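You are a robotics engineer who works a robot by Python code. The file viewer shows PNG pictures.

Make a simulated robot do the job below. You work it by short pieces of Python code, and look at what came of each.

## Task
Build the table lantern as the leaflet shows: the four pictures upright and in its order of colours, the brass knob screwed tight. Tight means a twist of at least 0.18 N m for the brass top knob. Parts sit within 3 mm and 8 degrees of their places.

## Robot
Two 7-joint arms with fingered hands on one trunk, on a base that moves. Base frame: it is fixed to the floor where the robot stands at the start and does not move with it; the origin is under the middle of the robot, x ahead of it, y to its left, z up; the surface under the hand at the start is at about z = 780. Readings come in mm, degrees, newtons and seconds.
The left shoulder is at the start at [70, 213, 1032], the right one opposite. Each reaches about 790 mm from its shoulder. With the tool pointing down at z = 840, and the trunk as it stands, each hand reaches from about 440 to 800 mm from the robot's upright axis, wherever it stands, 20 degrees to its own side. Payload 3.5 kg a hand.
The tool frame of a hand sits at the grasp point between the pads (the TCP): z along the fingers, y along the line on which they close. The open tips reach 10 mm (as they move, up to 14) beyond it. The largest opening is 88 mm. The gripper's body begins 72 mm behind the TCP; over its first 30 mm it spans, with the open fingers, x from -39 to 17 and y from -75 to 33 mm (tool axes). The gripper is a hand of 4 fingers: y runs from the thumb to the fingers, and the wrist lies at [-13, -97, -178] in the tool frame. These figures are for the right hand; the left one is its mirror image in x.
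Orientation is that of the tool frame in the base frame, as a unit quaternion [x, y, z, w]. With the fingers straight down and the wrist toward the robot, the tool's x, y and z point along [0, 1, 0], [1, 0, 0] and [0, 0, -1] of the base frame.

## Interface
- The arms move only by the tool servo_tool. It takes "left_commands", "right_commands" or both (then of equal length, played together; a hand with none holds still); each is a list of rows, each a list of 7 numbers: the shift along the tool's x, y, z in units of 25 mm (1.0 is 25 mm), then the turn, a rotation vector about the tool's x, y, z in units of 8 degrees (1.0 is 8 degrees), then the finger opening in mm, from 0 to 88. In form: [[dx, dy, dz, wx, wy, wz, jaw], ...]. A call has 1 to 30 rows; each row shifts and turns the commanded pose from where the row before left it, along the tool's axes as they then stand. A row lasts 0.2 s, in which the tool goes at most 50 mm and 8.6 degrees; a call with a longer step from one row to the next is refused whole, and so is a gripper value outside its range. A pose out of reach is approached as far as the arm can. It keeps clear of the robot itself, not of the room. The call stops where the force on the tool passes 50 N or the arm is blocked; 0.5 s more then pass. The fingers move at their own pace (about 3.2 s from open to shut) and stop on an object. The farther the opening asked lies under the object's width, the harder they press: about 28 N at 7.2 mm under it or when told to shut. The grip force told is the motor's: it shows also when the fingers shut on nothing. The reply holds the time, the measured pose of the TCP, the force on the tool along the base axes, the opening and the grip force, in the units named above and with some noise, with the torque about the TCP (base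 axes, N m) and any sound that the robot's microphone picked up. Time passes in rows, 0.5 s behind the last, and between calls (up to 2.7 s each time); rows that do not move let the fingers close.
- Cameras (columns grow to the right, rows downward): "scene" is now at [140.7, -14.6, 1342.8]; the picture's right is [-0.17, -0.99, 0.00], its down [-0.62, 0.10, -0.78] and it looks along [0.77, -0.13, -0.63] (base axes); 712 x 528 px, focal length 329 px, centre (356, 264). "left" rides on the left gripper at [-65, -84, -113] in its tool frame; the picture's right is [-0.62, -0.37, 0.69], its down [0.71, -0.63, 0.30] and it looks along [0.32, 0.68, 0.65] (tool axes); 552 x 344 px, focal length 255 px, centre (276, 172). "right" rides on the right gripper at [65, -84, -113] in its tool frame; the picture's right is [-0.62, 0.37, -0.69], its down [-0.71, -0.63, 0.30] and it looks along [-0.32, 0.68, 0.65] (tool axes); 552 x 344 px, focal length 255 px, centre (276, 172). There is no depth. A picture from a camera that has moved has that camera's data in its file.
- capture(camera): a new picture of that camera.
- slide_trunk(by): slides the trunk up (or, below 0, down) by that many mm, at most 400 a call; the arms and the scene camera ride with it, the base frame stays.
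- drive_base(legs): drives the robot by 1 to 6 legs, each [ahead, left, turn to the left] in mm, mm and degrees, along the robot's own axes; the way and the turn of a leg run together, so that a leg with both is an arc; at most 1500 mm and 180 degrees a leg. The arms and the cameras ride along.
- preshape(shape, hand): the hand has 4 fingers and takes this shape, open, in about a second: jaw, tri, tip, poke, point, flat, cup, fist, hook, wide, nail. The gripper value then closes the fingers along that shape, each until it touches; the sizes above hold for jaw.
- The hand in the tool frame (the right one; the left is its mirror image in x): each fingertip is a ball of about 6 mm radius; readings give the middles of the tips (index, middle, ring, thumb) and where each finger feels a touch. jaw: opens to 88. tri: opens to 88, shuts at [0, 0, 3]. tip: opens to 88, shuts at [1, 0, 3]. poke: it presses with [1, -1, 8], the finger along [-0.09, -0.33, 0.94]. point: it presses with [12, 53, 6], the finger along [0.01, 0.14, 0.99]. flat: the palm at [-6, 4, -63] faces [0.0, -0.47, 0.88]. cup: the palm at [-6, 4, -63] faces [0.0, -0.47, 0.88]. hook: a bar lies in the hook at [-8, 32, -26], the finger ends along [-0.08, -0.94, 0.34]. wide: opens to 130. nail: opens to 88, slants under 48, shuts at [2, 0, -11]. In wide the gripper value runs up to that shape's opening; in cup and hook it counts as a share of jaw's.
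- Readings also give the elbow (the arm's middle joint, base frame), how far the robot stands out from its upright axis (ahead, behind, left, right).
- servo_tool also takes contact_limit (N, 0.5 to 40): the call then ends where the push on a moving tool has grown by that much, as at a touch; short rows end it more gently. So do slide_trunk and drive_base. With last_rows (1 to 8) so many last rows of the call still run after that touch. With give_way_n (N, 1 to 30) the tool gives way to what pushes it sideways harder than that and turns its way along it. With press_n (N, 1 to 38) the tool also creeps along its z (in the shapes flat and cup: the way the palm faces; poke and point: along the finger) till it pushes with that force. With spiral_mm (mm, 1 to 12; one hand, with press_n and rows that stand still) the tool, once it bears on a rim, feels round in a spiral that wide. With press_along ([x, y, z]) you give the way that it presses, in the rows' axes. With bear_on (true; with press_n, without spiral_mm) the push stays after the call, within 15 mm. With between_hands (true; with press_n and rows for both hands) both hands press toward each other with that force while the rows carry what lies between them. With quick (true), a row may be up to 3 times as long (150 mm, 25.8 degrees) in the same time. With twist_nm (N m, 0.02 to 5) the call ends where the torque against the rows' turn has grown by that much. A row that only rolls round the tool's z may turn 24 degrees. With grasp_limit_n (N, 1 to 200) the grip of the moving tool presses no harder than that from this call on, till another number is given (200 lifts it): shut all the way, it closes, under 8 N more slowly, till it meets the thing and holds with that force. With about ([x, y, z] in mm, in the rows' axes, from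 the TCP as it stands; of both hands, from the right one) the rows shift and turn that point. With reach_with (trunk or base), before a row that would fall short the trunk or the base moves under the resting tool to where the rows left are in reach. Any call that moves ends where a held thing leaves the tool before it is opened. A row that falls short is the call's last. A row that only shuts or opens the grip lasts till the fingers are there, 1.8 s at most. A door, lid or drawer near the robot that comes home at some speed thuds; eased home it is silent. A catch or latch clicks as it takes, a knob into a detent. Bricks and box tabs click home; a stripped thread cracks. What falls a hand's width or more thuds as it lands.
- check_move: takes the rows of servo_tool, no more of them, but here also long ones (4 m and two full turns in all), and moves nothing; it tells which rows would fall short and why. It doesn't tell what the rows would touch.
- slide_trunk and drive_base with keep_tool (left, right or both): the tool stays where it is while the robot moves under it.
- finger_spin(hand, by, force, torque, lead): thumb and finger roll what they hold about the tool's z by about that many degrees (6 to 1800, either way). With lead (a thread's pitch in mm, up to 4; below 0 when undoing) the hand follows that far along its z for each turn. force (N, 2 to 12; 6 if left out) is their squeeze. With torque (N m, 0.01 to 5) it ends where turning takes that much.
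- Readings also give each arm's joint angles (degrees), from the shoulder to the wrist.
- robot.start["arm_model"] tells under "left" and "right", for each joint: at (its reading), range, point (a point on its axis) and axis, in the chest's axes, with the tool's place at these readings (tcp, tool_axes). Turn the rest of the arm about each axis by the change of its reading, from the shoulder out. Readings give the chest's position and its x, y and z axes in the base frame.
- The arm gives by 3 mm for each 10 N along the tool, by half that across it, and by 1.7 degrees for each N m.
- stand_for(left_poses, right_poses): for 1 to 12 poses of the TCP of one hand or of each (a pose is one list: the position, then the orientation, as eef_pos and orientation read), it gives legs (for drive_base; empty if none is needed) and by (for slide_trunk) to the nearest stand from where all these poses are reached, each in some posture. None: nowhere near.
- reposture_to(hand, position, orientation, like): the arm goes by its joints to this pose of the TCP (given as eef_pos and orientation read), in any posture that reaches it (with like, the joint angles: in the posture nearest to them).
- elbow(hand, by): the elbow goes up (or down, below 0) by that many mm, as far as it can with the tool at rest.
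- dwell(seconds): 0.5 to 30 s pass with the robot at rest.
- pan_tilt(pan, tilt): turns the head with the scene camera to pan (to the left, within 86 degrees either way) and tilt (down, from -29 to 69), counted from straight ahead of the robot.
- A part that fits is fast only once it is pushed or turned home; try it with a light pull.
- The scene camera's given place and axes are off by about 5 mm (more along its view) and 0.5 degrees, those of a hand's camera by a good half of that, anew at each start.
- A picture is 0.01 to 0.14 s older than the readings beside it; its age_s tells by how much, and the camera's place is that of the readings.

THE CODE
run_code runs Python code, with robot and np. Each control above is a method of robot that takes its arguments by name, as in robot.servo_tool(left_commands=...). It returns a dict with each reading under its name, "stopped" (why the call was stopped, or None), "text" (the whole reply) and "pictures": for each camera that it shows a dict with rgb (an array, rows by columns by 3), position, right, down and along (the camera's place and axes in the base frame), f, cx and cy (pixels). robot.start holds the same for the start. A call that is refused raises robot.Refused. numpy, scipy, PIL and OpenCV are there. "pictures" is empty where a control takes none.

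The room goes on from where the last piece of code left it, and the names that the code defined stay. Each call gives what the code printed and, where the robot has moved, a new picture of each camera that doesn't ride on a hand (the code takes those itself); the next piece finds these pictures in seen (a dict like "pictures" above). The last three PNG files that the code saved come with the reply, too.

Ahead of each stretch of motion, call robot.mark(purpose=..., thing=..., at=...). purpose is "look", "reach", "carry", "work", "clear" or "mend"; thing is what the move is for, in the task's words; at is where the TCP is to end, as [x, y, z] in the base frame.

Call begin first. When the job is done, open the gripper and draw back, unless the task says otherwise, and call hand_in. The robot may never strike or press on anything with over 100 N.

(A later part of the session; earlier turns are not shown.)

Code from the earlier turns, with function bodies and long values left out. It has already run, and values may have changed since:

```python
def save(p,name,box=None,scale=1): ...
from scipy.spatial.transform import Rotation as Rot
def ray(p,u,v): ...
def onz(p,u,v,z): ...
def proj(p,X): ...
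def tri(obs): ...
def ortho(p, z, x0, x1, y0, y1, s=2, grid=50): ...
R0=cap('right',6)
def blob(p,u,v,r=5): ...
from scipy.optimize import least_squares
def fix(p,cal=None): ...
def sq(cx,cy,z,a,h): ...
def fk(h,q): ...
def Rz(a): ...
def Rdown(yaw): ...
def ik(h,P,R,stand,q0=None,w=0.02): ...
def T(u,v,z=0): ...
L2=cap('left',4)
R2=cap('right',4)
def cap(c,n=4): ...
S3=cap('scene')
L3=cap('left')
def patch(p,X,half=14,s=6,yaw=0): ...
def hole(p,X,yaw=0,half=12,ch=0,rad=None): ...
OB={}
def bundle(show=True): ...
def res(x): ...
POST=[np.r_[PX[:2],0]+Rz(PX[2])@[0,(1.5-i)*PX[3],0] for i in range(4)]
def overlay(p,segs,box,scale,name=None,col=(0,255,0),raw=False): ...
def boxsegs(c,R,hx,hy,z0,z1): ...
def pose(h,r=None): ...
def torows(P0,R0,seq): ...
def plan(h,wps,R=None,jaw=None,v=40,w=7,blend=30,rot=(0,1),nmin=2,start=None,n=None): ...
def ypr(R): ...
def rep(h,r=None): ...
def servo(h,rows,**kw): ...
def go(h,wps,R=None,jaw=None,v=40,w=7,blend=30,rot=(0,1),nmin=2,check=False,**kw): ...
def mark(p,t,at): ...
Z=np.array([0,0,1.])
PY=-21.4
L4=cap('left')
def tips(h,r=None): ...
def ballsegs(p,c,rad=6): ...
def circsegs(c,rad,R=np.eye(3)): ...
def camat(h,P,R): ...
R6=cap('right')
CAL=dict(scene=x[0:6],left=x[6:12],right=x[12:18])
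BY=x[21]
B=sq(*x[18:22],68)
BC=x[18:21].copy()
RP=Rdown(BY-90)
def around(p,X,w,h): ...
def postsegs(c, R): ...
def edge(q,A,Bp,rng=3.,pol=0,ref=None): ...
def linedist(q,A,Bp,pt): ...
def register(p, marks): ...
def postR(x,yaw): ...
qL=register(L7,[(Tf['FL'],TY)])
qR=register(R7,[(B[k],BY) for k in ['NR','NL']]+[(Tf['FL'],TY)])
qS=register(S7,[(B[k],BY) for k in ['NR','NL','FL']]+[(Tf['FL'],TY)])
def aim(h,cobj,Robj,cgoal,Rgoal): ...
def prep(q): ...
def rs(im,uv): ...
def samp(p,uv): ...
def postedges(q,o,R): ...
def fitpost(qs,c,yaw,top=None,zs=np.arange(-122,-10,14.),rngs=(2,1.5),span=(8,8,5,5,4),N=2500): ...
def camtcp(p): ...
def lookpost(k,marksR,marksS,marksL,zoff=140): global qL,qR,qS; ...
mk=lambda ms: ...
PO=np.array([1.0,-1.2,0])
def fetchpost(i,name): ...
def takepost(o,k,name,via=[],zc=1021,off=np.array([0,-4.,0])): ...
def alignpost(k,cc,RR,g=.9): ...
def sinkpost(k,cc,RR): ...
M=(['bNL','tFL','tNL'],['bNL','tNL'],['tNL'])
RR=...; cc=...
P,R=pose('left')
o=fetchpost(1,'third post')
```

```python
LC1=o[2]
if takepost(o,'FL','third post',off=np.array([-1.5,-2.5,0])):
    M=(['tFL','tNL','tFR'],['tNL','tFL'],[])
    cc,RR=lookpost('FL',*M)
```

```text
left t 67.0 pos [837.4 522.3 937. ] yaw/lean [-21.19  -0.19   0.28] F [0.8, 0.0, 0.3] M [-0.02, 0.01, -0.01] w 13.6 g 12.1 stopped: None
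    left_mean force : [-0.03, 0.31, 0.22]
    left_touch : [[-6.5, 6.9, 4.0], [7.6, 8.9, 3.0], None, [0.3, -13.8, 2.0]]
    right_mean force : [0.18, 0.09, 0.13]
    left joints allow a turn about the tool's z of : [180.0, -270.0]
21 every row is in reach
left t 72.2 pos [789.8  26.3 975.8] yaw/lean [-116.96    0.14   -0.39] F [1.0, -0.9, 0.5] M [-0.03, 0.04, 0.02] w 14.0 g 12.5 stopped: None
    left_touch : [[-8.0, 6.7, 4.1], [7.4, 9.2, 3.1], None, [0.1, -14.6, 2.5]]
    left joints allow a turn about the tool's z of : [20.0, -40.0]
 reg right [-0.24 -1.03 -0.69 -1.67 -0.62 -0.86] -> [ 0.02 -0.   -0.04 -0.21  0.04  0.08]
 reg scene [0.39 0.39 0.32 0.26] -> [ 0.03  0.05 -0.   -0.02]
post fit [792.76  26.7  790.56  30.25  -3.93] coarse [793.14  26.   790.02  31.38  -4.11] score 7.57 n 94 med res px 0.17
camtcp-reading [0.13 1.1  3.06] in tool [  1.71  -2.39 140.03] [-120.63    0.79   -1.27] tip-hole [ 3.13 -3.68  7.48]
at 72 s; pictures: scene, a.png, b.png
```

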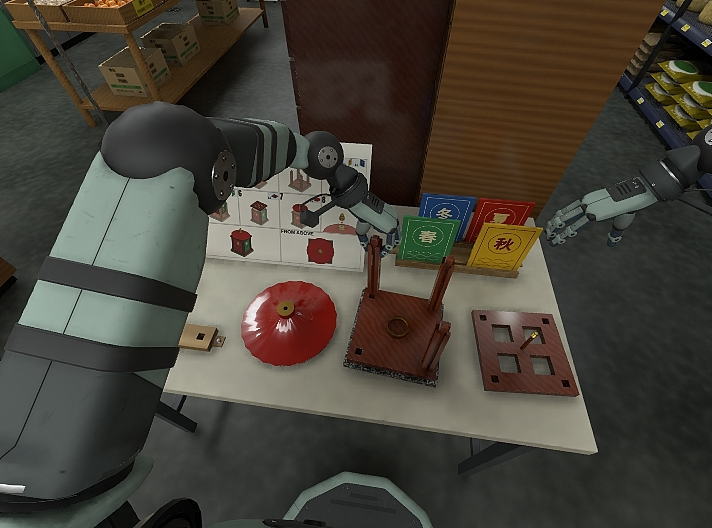

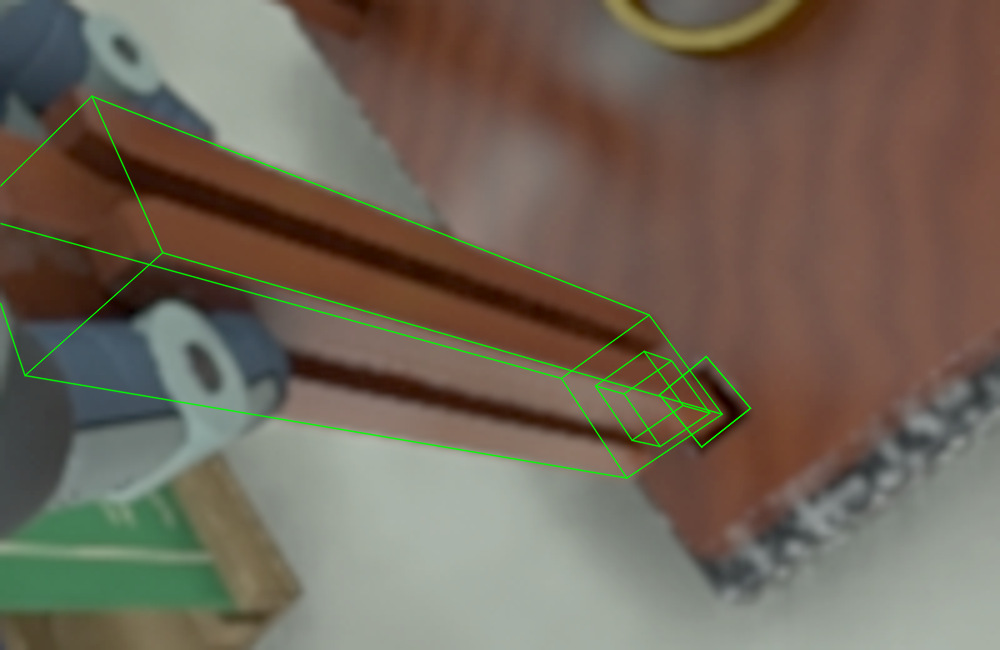

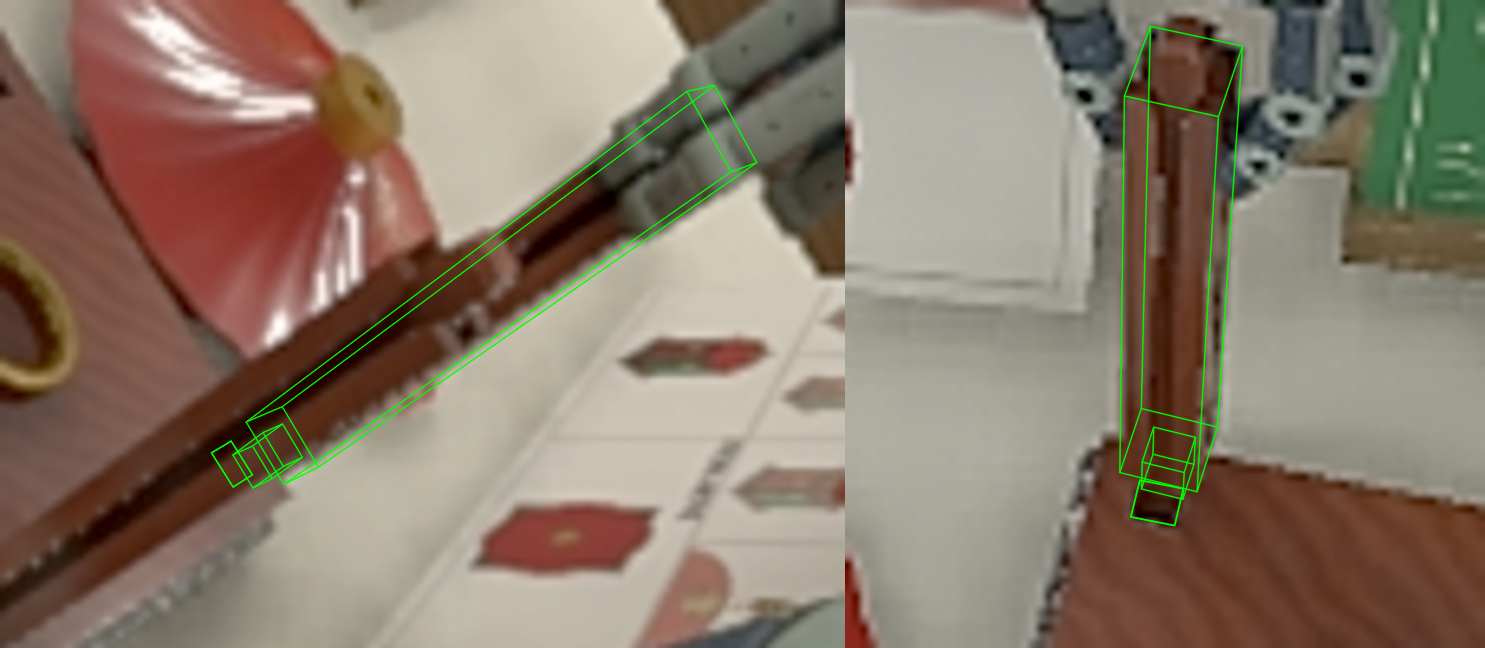

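```python
def fitmodel(views,model,x0,sig,rngs=(3,2,1.5),verbose=True):
    # model(x)-> list of (A,B,pol,ref); views: list of (q or function x->q, mask function or None)
    x=np.array(x0,float);x0=x.copy()
    for rng in rngs:
        obs=[];E=model(x)
        for vi,(qf,mask) in enumerate(views):
            q=qf(x) if callable(qf) else qf;prep(q)
            for i,(A,Bq,pol,ref) in enumerate(E):
                if mask and not mask(q,i,A,Bq): continue
                o=edge(q,A,Bq,rng,pol,ref)
                if o: obs.append((vi,i,o[0],min(1,o[2]/25)))
        def f(x):
            E=model(x);Q=[(qf(x) if callable(qf) else qf) for qf,_ in views]
            return np.r_[[linedist(Q[vi],E[i][0],E[i][1],pt)*w/.3 for vi,i,pt,w in obs],(x-x0)/sig]
        s=least_squares(f,x,loss='cauchy');x=s.x
    if verbose: print(' fit',x,'n',len(obs),'med px',round(np.median(np.abs(s.fun))*.3,2),'sd',np.sqrt(np.diag(np.linalg.pinv(s.jac.T@s.jac))))
    return x
def split(A,Bq,n,pol=0,ref=None):
    t=np.linspace(.02,.98,n+1);return [(A+(Bq-A)*t[i],A+(Bq-A)*t[i+1],pol,ref) for i in range(n)]
def sqedges(c,yaw,h,n=8,R=None):
    R=Rz(yaw) if R is None else R
    Q=[np.asarray(c,float)+R@[a*h,b*h,0] for a,b in [(1,1),(1,-1),(-1,-1),(-1,1)]]
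    return sum([split(Q[i],Q[(i+1)%4],n) for i in range(4)],[])
def ciredges(c,rad,pol=0,n=24,R=np.eye(3)):
    ts=np.linspace(0,2*np.pi,n+1);rr=rad/np.cos(np.pi/n)**.67;U=[R@np.array([np.cos(t),np.sin(t),0]) for t in ts]
    return [(c+rr*U[i],c+rr*U[i+1],pol,U[i]) for i in range(n)]
allb=['bFL','bFR','bNL','bNR']
V=[(register(p,mk(m)),None) for p,m in [(R6,allb),(R0,allb),(R2,allb),(S3,allb),(L2,['bFL','bNL','bNR'])]]
xr=fitmodel(V,lambda x:ciredges(BC+Z*x[0],x[1],-1)+ciredges(BC+Z*x[0],x[2],1),[12,24,20],[3,3,3])
far=lambda q,i,A,Bq:((A-BC)[:2]@(q['position']-A)[:2])<0 and (np.cross(Bq-A,Z)@(q['position']-A))*(np.cross(Bq-A,Z)@(A-BC))<0
xb=fitmodel([(v[0],far) for v in V[:3]],lambda x:sqedges(BC,BY,x[0]),[86],[3])
overlay(V[0][0],[e[:2] for e in sqedges(BC,BY,xb[0])+ciredges(BC+Z*xr[0],xr[1])+ciredges(BC+Z*xr[0],xr[2])],(140,30,290,170),8,'b.png',raw=True);
overlay(qL,[e[:2] for e in sqedges(BC,BY,xb[0])+ciredges(BC+Z*xr[0],xr[1])+ciredges(BC+Z*xr[0],xr[2])],(200,0,552,344),3,'a.png',raw=True);
```

```text
reg right [-0.05  0.55 -0.24  0.58 -0.09  0.5  -0.29  0.53] -> [ 0.09  0.07 -0.06  0.04  0.06  0.   -0.1  -0.03]
 reg right [ 0.1  -0.74  0.18 -0.6  -0.37 -1.04 -0.12 -0.62] -> [ 0.08  0.01  0.08 -0.05 -0.09 -0.05  0.01  0.05]
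 reg right [-0.74  0.01 -0.62  0.08 -1.41 -0.1  -1.01  0.25] -> [ 0.04  0.05  0.06 -0.02 -0.19 -0.05  0.04  0.06]
 reg scene [0.28 0.05 0.35 0.18 0.18 0.22 0.52 0.29] -> [-0.01 -0.11  0.02  0.01 -0.12  0.02  0.17  0.07]
 reg left [-0.26 -0.02 -0.15  0.06 -0.12 -0.07] -> [-0.1  -0.01  0.01  0.06  0.04 -0.03]
 fit [12.02 24.26 20.24] n 210 med px 0.17 sd [0.11 0.08 0.08]
 fit [87.41] n 50 med px 0.1 sd [0.1]
at 72 s; pictures: b.png, a.png
```

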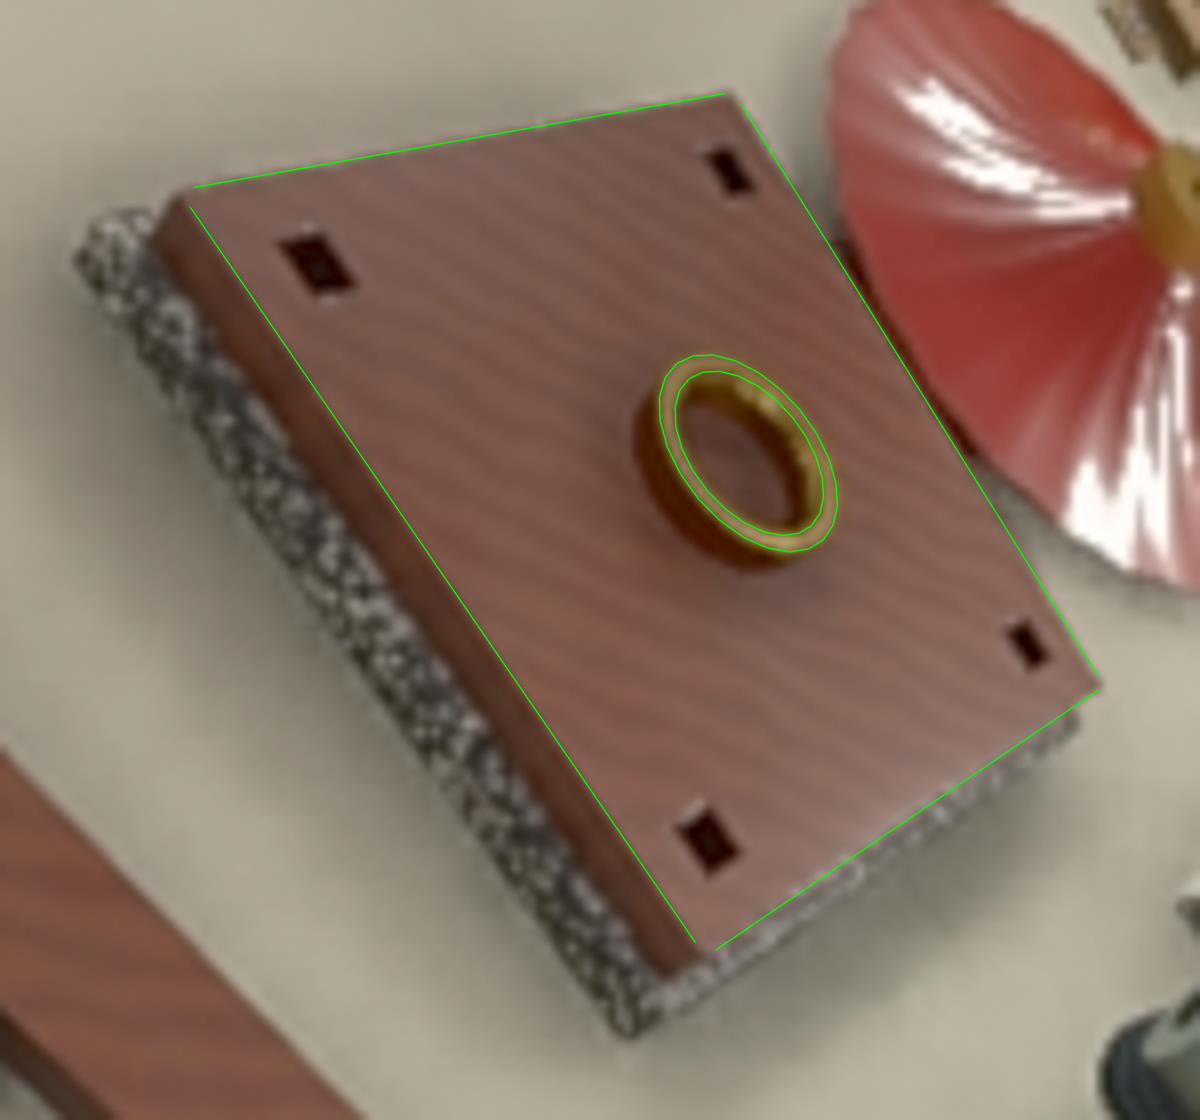

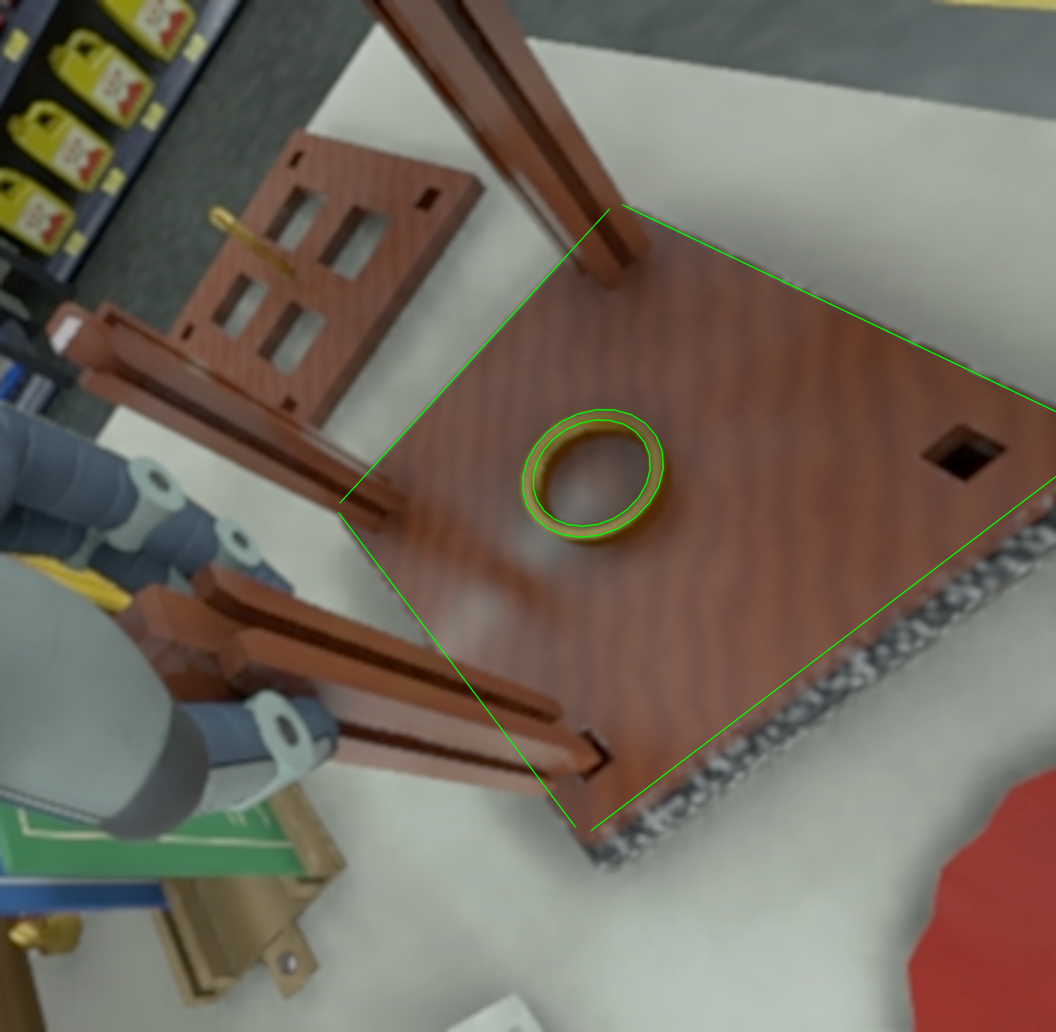

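```python
RING=ciredges(BC+Z*12,24.26,-1)+ciredges(BC+Z*12,20.24,1)
def register(p,marks,ring=False):
    ob=[(X,hole(p,X,yw)[0]) for X,yw in marks];c=p['cam'];prep(p);d=np.zeros(6);eo=[]
    for it in range(3 if ring else 1):
        q=fix(p,{c:CAL[c]+d})
        if ring and (it or not ob): eo=[(e,o[0]) for e in RING for o in [edge(q,e[0],e[1],2,e[2],e[3])] if o]
        def f(d):
            q=fix(p,{c:CAL[c]+d})
            return np.r_[np.ravel([(proj(q,X)-uv)/.2 for X,uv in ob]),[linedist(q,e[0],e[1],pt)/.6 for e,pt in eo],d/[1,1,1,.1,.1,.1]]
        s=least_squares(f,d,loss='soft_l1');d=s.x
    print(' reg',c,d,'res',s.fun[:2*len(ob)]*.2)
    return fix(p,{c:CAL[c]+d})
def reg(p,m): return register(p,mk([k for k in m if k!='ring']),'ring' in m) if m else fix(p)
def lookpost(k,marksR,marksS,marksL,zoff=140):
    global qL,qR,qS
    Lx,Rx,Sx=cap('left'),cap('right'),cap('scene')
    P,R=pose('left');c=P+R@[-1,-3,zoff];top=P+R@[0,-3,-20]
    qL,qR,qS=reg(Lx,marksL),reg(Rx,marksR),reg(Sx,marksS)
    cc,RR=fitpost([qL,qS]+([qR] if marksR else []),c,BY-90,top,span=(8,8,5,5,7));print('camtcp-reading',camtcp(Lx)-P,'in tool',R.T@(cc-P),ypr(RR),'tip-hole',cc+RR[:,2]*14-B[k])
    sg=postsegs(cc,RR)+boxsegs(B[k],Rz(BY),6.3,6.3,0,0)
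    a=overlay(qL,sg,(255,170,455,300),5,raw=True);b=overlay(qR,sg,around(Rx,c+Z*60,130,100),6.5,raw=True);d=overlay(qS,sg,around(Sx,c+Z*60,80,81),8,raw=True)
    save(a,'a.png');save(np.hstack([b[:648],d]),'b.png')
    return cc,RR
M=([],['tNL','tFL','bNL','ring'],['bNL','tNL','ring'])
cc,RR=lookpost('FL',*M);LK1=qL
print('knob',onz(qL,200+70/3,934/3,783),Rz(21)@onz(qL,200+70/3,934/3,783))
if np.linalg.norm((cc+RR[:,2]*14-B['FL'])[:2]-[3.1,-3.7])<3:
    alignpost('FL',cc,RR)
    cc,RR=lookpost('FL',*M)
    if np.linalg.norm((cc+RR[:,2]*14-B['FL'])[:2])<3.5 and abs(ypr(RR)[0]-(BY-90))<3:
        sinkpost('FL',cc,RR);cc,RR=lookpost('FL',*M)
```

```text
reg left [ 1.31 -0.63  2.6   0.02  0.03 -0.04] res [-0.03 -0.12 -0.01 -0.09]
 reg scene [ 0.47  0.05 -0.42  0.01  0.05  0.07] res [-0.09  0.15 -0.19  0.09 -0.07  0.27]
post fit [791.25  26.45 789.29  29.85  -3.24] coarse [791.42  25.93 789.13  30.2   -4.99] score 6.54 n 79 med res px 0.11
camtcp-reading [0.13 1.1  3.06] in tool [  0.49  -1.48 140.02] [-119.94    0.7    -1.22] tip-hole [ 1.6  -3.92  7.49]
knob [1022.15 -209.57  783.  ] [1029.37  170.65  783.  ]
left t 72.9 pos [790.3  28.5 971.5] yaw/lean [-114.13   -0.98    0.91] F [0.0, 0.2, -1.2] M [0.02, 0.02, 0.01] w 14.0 g 11.7 stopped: None
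    left_touch : [[-7.2, 6.8, 3.8], [8.8, 8.6, 2.8], None, [0.1, -13.4, 2.5]]
    left joints allow a turn about the tool's z of : [30.0, -40.0]
 reg left [ 0.86 -0.76  1.35 -0.06  0.01 -0.1 ] res [ 0.01 -0.08 -0.09  0.05]
 reg scene [ 0.59  0.09 -0.35  0.01  0.05  0.08] res [-0.15  0.13 -0.26  0.08 -0.19  0.26]
post fit [788.44  31.87 789.44  30.75  -1.25] coarse [788.77  31.17 789.34  31.31  -1.7 ] score 6.56 n 78 med res px 0.11
camtcp-reading [-0.76  0.18  1.06] in tool [  0.02  -1.26 139.96] [-117.94   -0.36    0.4 ] tip-hole [-1.47  1.9   3.29]
left t 75.5 pos [791.7  24.8 954.1] yaw/lean [-114.13   -0.86    0.89] F [-0.2, 0.1, 2.4] M [0.0, -0.01, 0.03] w 14.0 g 12.1 stopped: stopped in row 9 (left hand): the force on the tool changed by as much as was asked; the commanded pose now lies on the row's line, as far along as the tool got
    left_touch : [[-6.8, 6.9, 4.0], [7.7, 9.5, 3.4], None, [0.5, -14.0, 2.4]]
    left joints allow a turn about the tool's z of : [30.0, -50.0]
    stopped in row 9 (left hand) : the force on the tool changed by as much as was asked; the commanded pose now lies on the row's line, as far along as the tool got
 reg left [ 1.05 -0.71  2.23  0.09 -0.03 -0.11] res [-0.2  -0.06 -0.13 -0.19]
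 reg scene [ 0.4   0.07 -0.34  0.01  0.03  0.05] res [-0.08  0.13 -0.2   0.06 -0.08  0.24]
post fit [789.5   29.78 790.46  28.84  -0.81] coarse [789.62  29.11 790.41  28.91  -2.15] score 6.47 n 79 med res px 0.16
camtcp-reading [-0.83  1.24  0.85] in tool [ -1.23  -2.53 140.  ] [-117.5    -0.34    0.34] tip-hole [ -0.41  -0.21 -14.12]
at 76 s; pictures: scene, a.png, b.png
```

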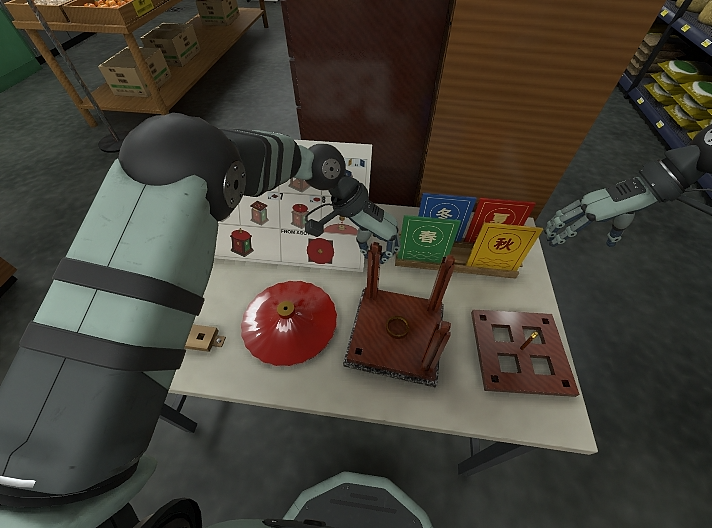

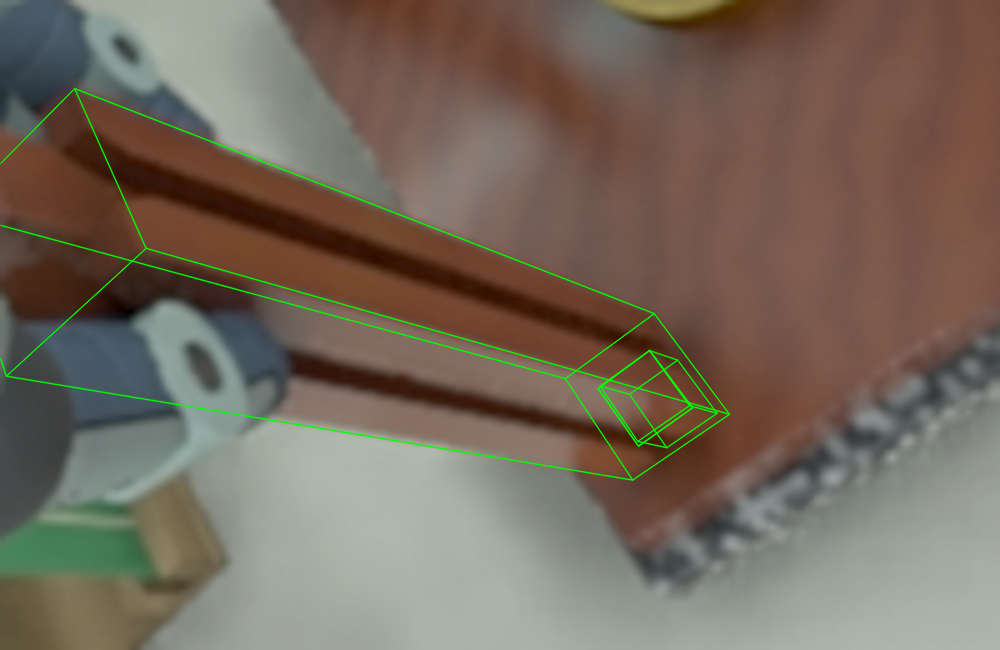

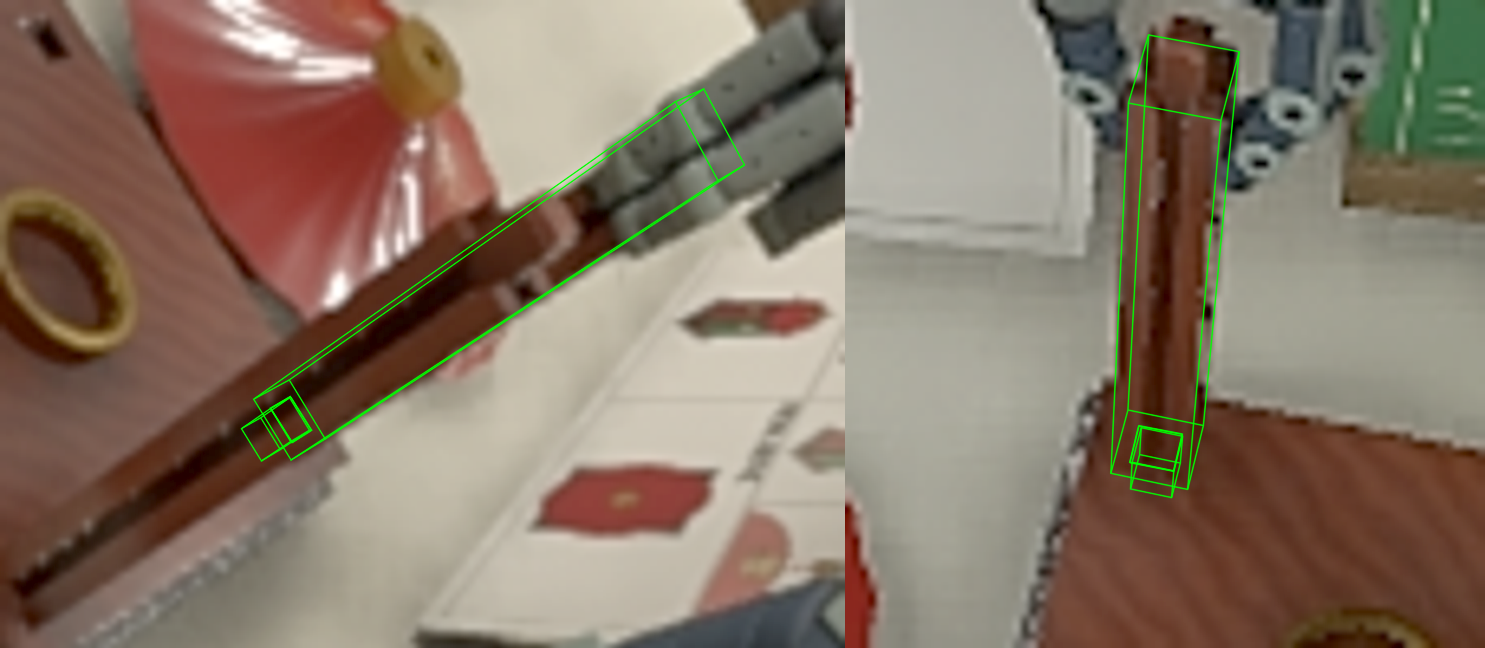

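```python
LK2=qL
P,R=pose('left');mark('clear','third post',P+Z*70)
r=servo('left',[[0,0,0,0,0,0,42]])
o=fetchpost(0,'fourth post');LC2=o[2];save(LC2,'c.png',None,2)
if np.linalg.norm((o[0]-POST[0]-PO)[:2])<3 and takepost(o,'NL','fourth post',off=np.array([-1.5,-2,0])):
    M=(['tNL','tFL','ring'],['tNL','tNR'],['tNL'])
    cc,RR=lookpost('NL',*M)
```

```text
left t 77.0 pos [791.4  25.4 952.6] yaw/lean [-114.13   -0.86    0.89] F [-0.7, 1.0, 0.2] M [-0.01, -0.04, 0.01] w 41.3 g 0.1 stopped: None
    left_mean force : [-0.08, 0.13, 0.93]
    right_mean force : [-0.14, -0.15, 0.01]
    left joints allow a turn about the tool's z of : [30.0, -50.0]
19 every row is in reach
left t 81.7 pos [856.7 580.  996. ] yaw/lean [-21.35   0.22   0.29] F [-0.7, -0.5, -0.6] M [0.04, 0.0, -0.01] w 41.6 g 0.1 stopped: None
    left joints allow a turn about the tool's z of : [60.0, -240.0]
camtcp-reading [-0.37  0.03 -0.26]
post fit [854.83 578.21 856.93 578.89  -0.48] coarse [858.23 579.15 854.08 578.04  -1.42] score 4.44 n 58 med res px 0.11
[-1.79 -0.04  0.  ] [-21.89  -0.75  -0.25]
left t 85.2 pos [859.9 577.  936.9] yaw/lean [-21.19   0.06  -0.09] F [0.7, 0.0, 0.0] M [-0.01, -0.02, -0.02] w 17.3 g 12.4 stopped: None
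    left_mean force : [0.23, 0.19, -0.02]
    left_touch : [[-8.0, 8.4, 3.2], [8.3, 7.4, 3.2], None, [-0.2, -14.8, 2.4]]
    right_mean force : [-0.19, 0.09, 0.17]
    left joints allow a turn about the tool's z of : [190.0, -250.0]
22 every row is in reach
left t 90.8 pos [668.4  89.6 977.4] yaw/lean [-116.46   -0.16   -0.2 ] F [0.3, -0.7, -1.7] M [0.0, 0.0, 0.0] w 16.0 g 11.8 stopped: None
    left_touch : [[-6.8, 7.9, 2.4], [8.1, 8.2, 2.5], None, [-0.8, -14.4, 1.5]]
    left joints allow a turn about the tool's z of : [100.0, -40.0]
 reg left [-0.59  0.3   0.08 -0.02 -0.05 -0.01] res [-0.04  0.02]
 reg right [ 0.1  -1.1  -1.06  0.1  -0.02  0.01] res [-0.02 -0.08  0.08  0.05]
 reg scene [ 0.14  0.22 -0.22 -0.04  0.03 -0.01] res [-0.02  0.07  0.03 -0.05]
post fit [669.4   93.18 670.32  90.47  -0.52] coarse [669.51  91.94 670.04  91.24  -1.46] score 8.48 n 100 med res px 0.3
camtcp-reading [-0.46 -0.35 -0.1 ] in tool [ -0.56  -4.26 139.99] [-117.22   -0.33    0.97] tip-hole [1.   2.26 9.1 ]
at 91 s; pictures: scene, c.png, a.png, b.png
```

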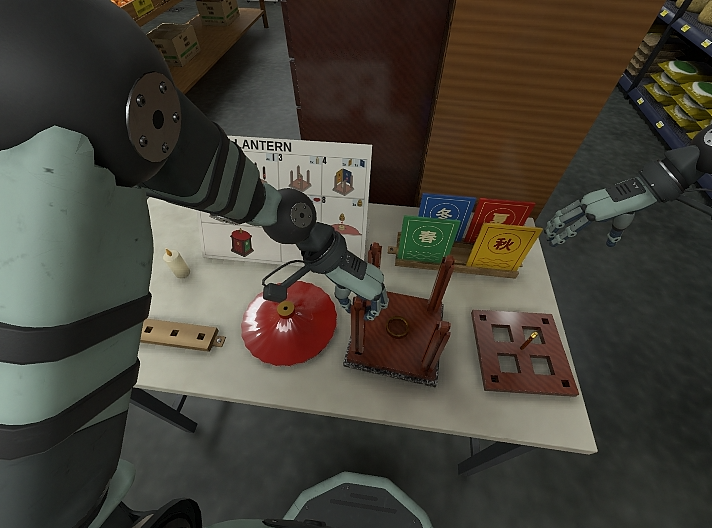

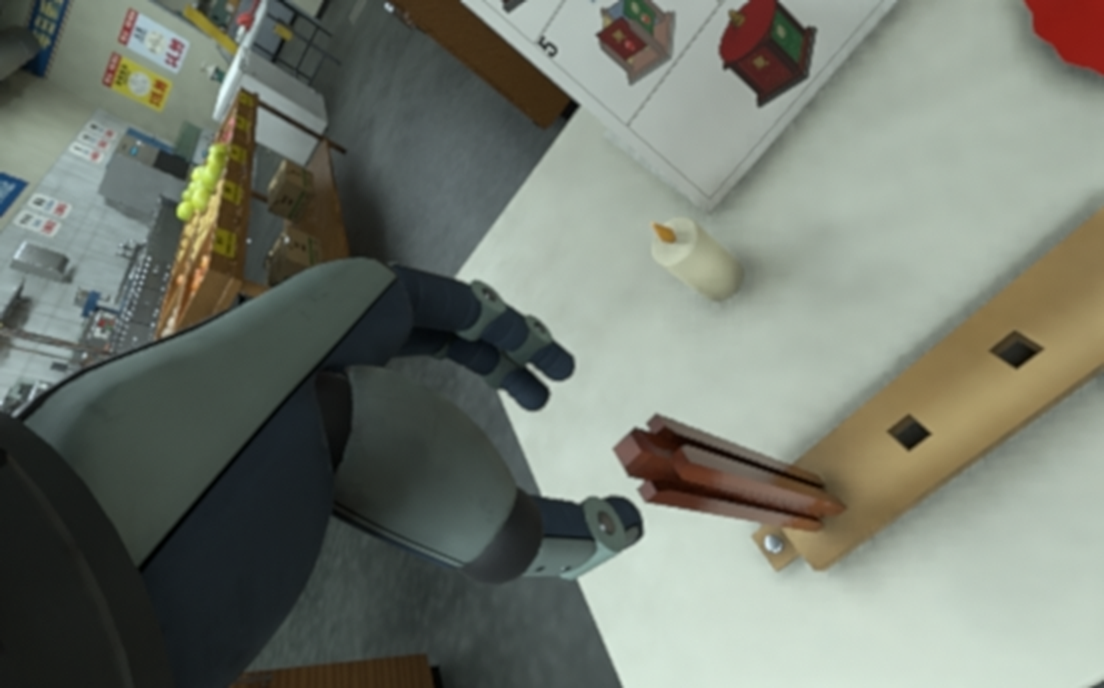

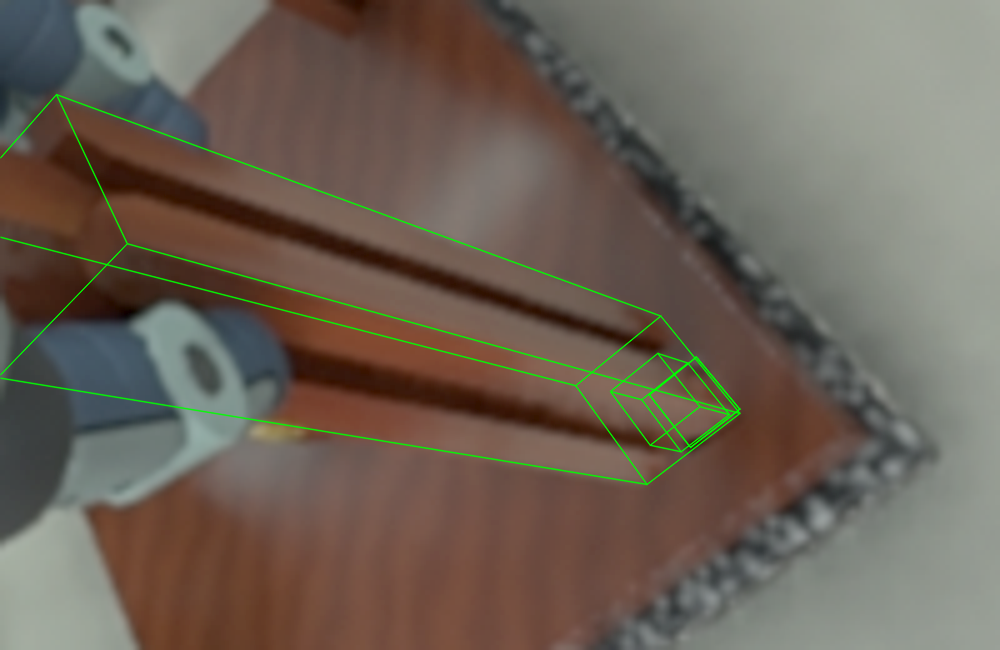

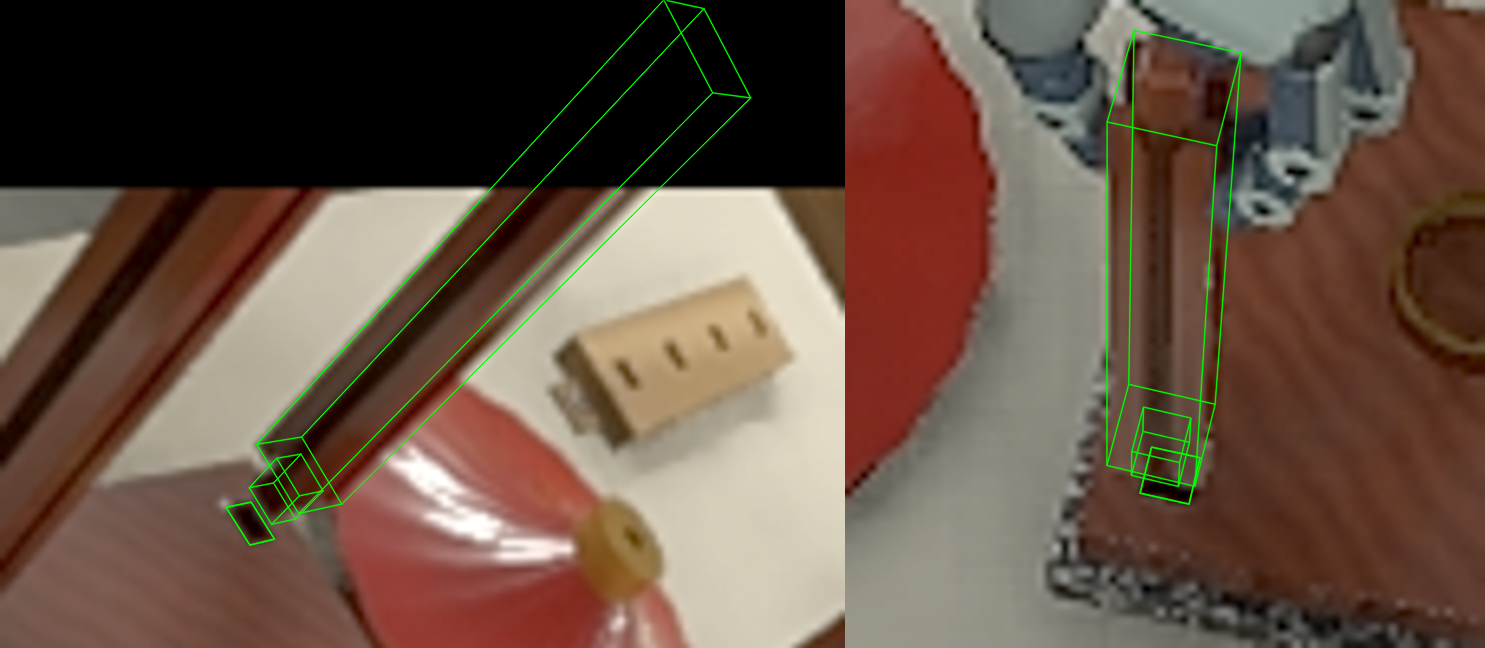

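```python
sinkpost('NL',cc+[-.5,.2,0],RR);cc,RR=lookpost('NL',*M)
# candle from pictures taken on the way
def cyledges(q,c,rad,z0,z1,n=5):
    d=(np.r_[c[:2],0]-q['position']);d[2]=0;D=np.linalg.norm(d);d/=D;t=np.cross(d,Z);a=np.arcsin(rad/D);E=[]
    for s_ in (1,-1):
        o=np.r_[c[:2],0]+rad*(s_*np.cos(a)*t-np.sin(a)*d);E+=split(o+Z*z0,o+Z*z1,n)
    return E
fl,e=tri([(fix(L4),235+57/7,155+347/7),(fix(LC1),585/2,297/2),(fix(LC2),651/2,221/2),(fix(L3),218.3,304),(fix(S3),*OB['flame','S3']),(fix(R6),701/2,104/2)]);print(fl,e)
sg=circsegs(np.r_[fl[:2],782],18)+circsegs(np.r_[fl[:2],852],18)
save(np.hstack([overlay(p,sg,around(p,np.r_[fl[:2],830],64,64),8) for p in (L4,LC1,LC2)]),'c.png')
```

```text
left t 92.8 pos [666.9  84.9 967.9] yaw/lean [-116.46   -0.28   -0.17] F [0.2, -0.8, 2.9] M [-0.02, -0.03, -0.01] w 16.2 g 11.8 stopped: stopped in row 7 (left hand): the force on the tool changed by as much as was asked; the commanded pose now lies on the row's line, as far along as the tool got
    left_touch : [[-6.6, 8.4, 3.3], [6.8, 9.1, 4.0], None, [1.1, -13.9, 1.7]]
    left joints allow a turn about the tool's z of : [90.0, -40.0]
    stopped in row 7 (left hand) : the force on the tool changed by as much as was asked; the commanded pose now lies on the row's line, as far along as the tool got
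 reg left [-0.61  0.51  0.1  -0.04 -0.05 -0.01] res [-0.04  0.03]
 reg right [ 0.09 -1.08 -1.1   0.09 -0.02  0.01] res [-0.02 -0.09  0.09  0.05]
 reg scene [ 0.1   0.2  -0.21 -0.03  0.03 -0.  ] res [-0.03  0.05  0.04 -0.03]
post fit [665.25  93.29 669.67  86.58  -4.72] coarse [665.39  92.49 669.42  86.88  -4.17] score 8.29 n 93 med res px 0.27
camtcp-reading [-0.18  0.9   0.91] in tool [ -4.8   -7.45 139.99] [-121.47   -1.58    2.4 ] tip-hole [-3.45  2.72 -0.39]
[986.83 467.33 876.28] [array([-0.3,  0.5]), array([1.4, 0.2]), array([ 0.9, -0.5]), array([-1.2,  0.1]), array([-0.4, -0.1]), array([-0. ,  0.5])]
at 93 s; pictures: scene, a.png, b.png, c.png
```

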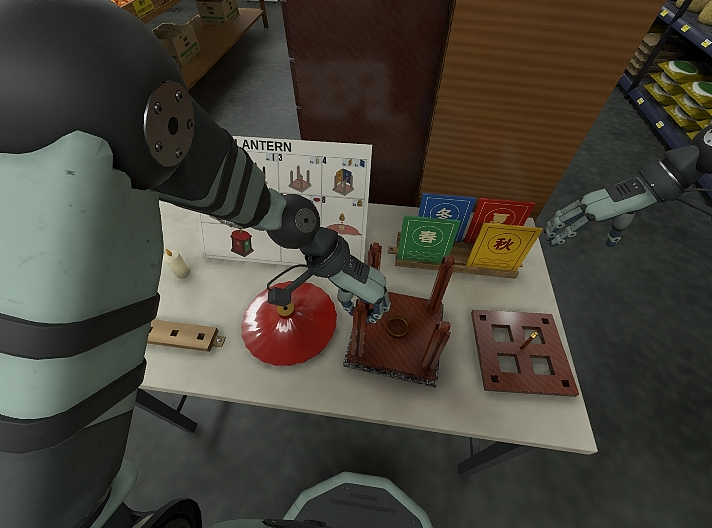

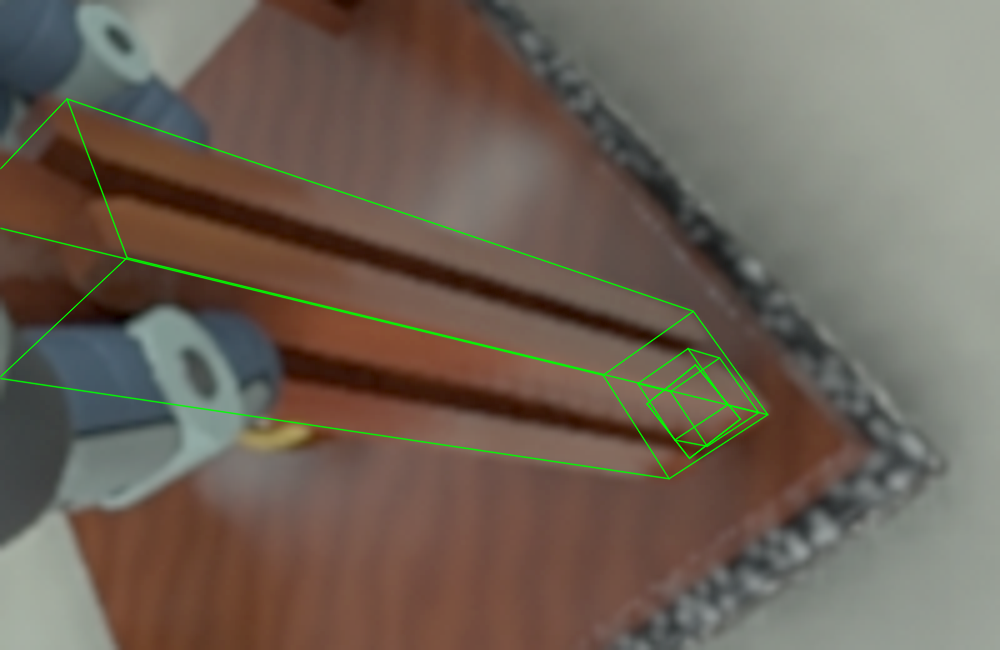

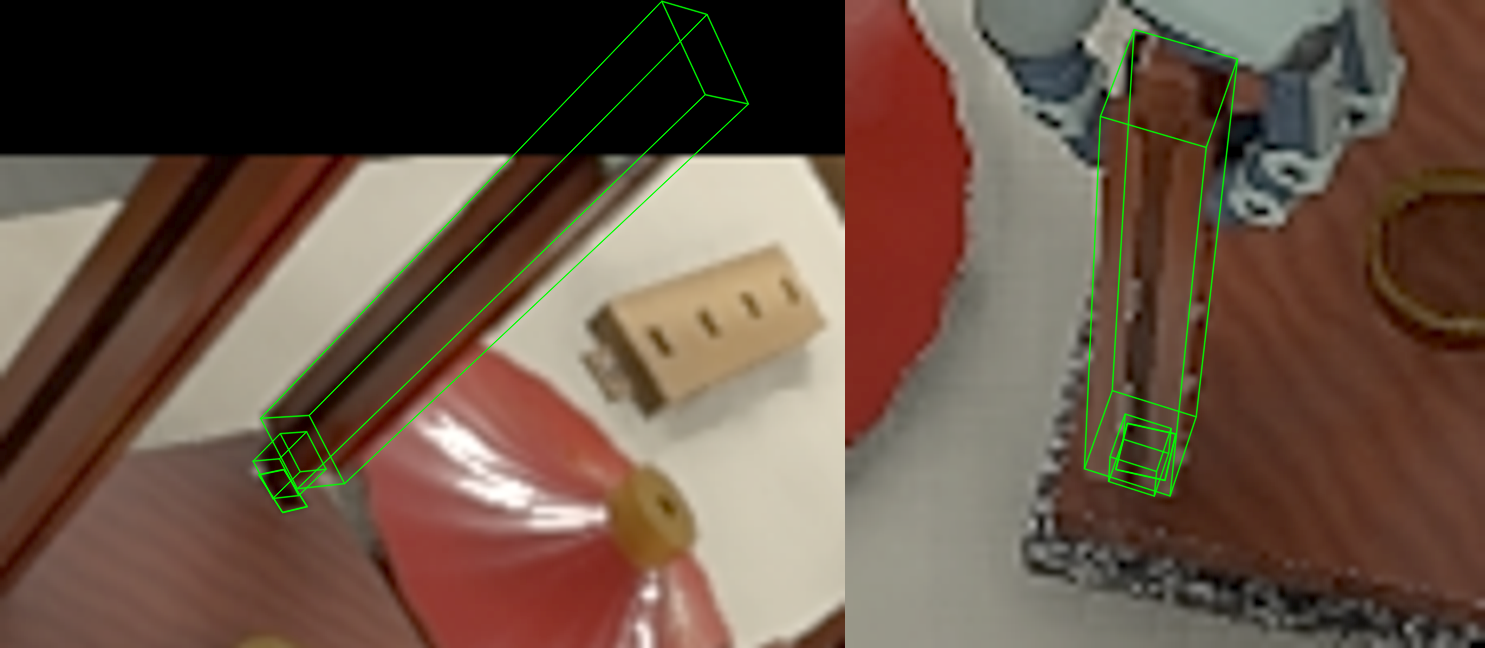

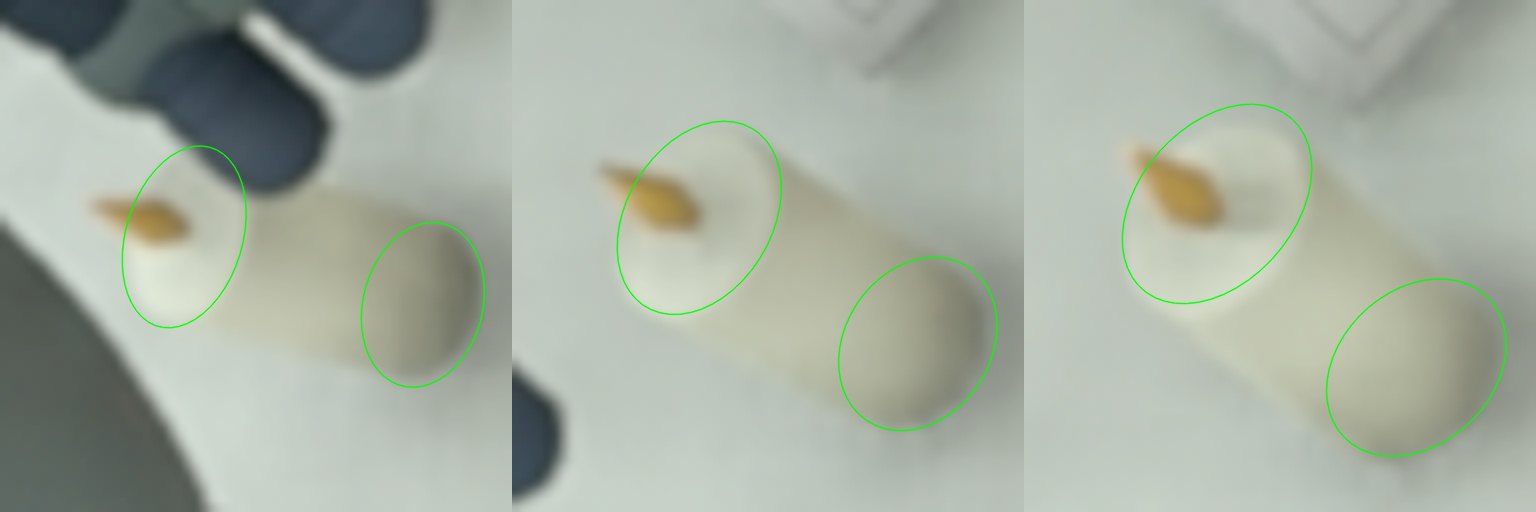

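```python
P,R=pose('left');tip=cc+RR[:,2]*14;mark('mend','fourth post',B['NL']+Z*140)
D=Rot.from_rotvec(Rot.from_matrix(RP@RR.T).as_rotvec()*.8).as_matrix()
Pg=B['NL']+Z*4+D@(P-tip)
Dh=Rot.from_rotvec(Rot.from_matrix(D).as_rotvec()*.5).as_matrix()
servo('left',torows(P,R,[(P+Z*4,R,0),((P+Z*4+Pg)/2,Dh@R,0),(Pg,D@R,0)]))
cc,RR=lookpost('NL',*M)
if np.linalg.norm((cc+RR[:,2]*14-B['NL'])[:2])<2.5 and abs(ypr(RR)[0]-(BY-90))<3:
    sinkpost('NL',cc,RR);cc,RR=lookpost('NL',*M)
```

```text
left t 94.3 pos [667.7  88.9 972.8] yaw/lean [-112.86    1.52   -1.71] F [0.2, -0.1, -0.2] M [0.01, -0.02, 0.02] w 16.7 g 11.9 stopped: None
    left_touch : [[-6.4, 8.4, 3.3], [6.7, 7.8, 3.0], None, [-0.2, -13.9, 1.7]]
    left joints allow a turn about the tool's z of : [90.0, -40.0]
 reg left [ 0.65 -0.06 -0.06  0.01  0.05  0.01] res [ 0.04 -0.  ]
 reg right [ 0.1  -1.21 -0.97  0.08 -0.03  0.01] res [-0.02 -0.1   0.09  0.05]
 reg scene [ 0.07  0.18 -0.25 -0.03  0.03 -0.01] res [-0.06  0.05  0.06 -0.03]
post fit [668.34  93.18 668.46  91.92   5.17] coarse [669.    91.29 668.3   91.38   5.12] score 7.9 n 89 med res px 0.23
camtcp-reading [-0.35 -0.26  0.88] in tool [ -6.12  -6.59 139.75] [-111.52   -0.04    0.45] tip-hole [0.02 2.13 4.53]
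at 94 s; pictures: scene, a.png, b.png
```

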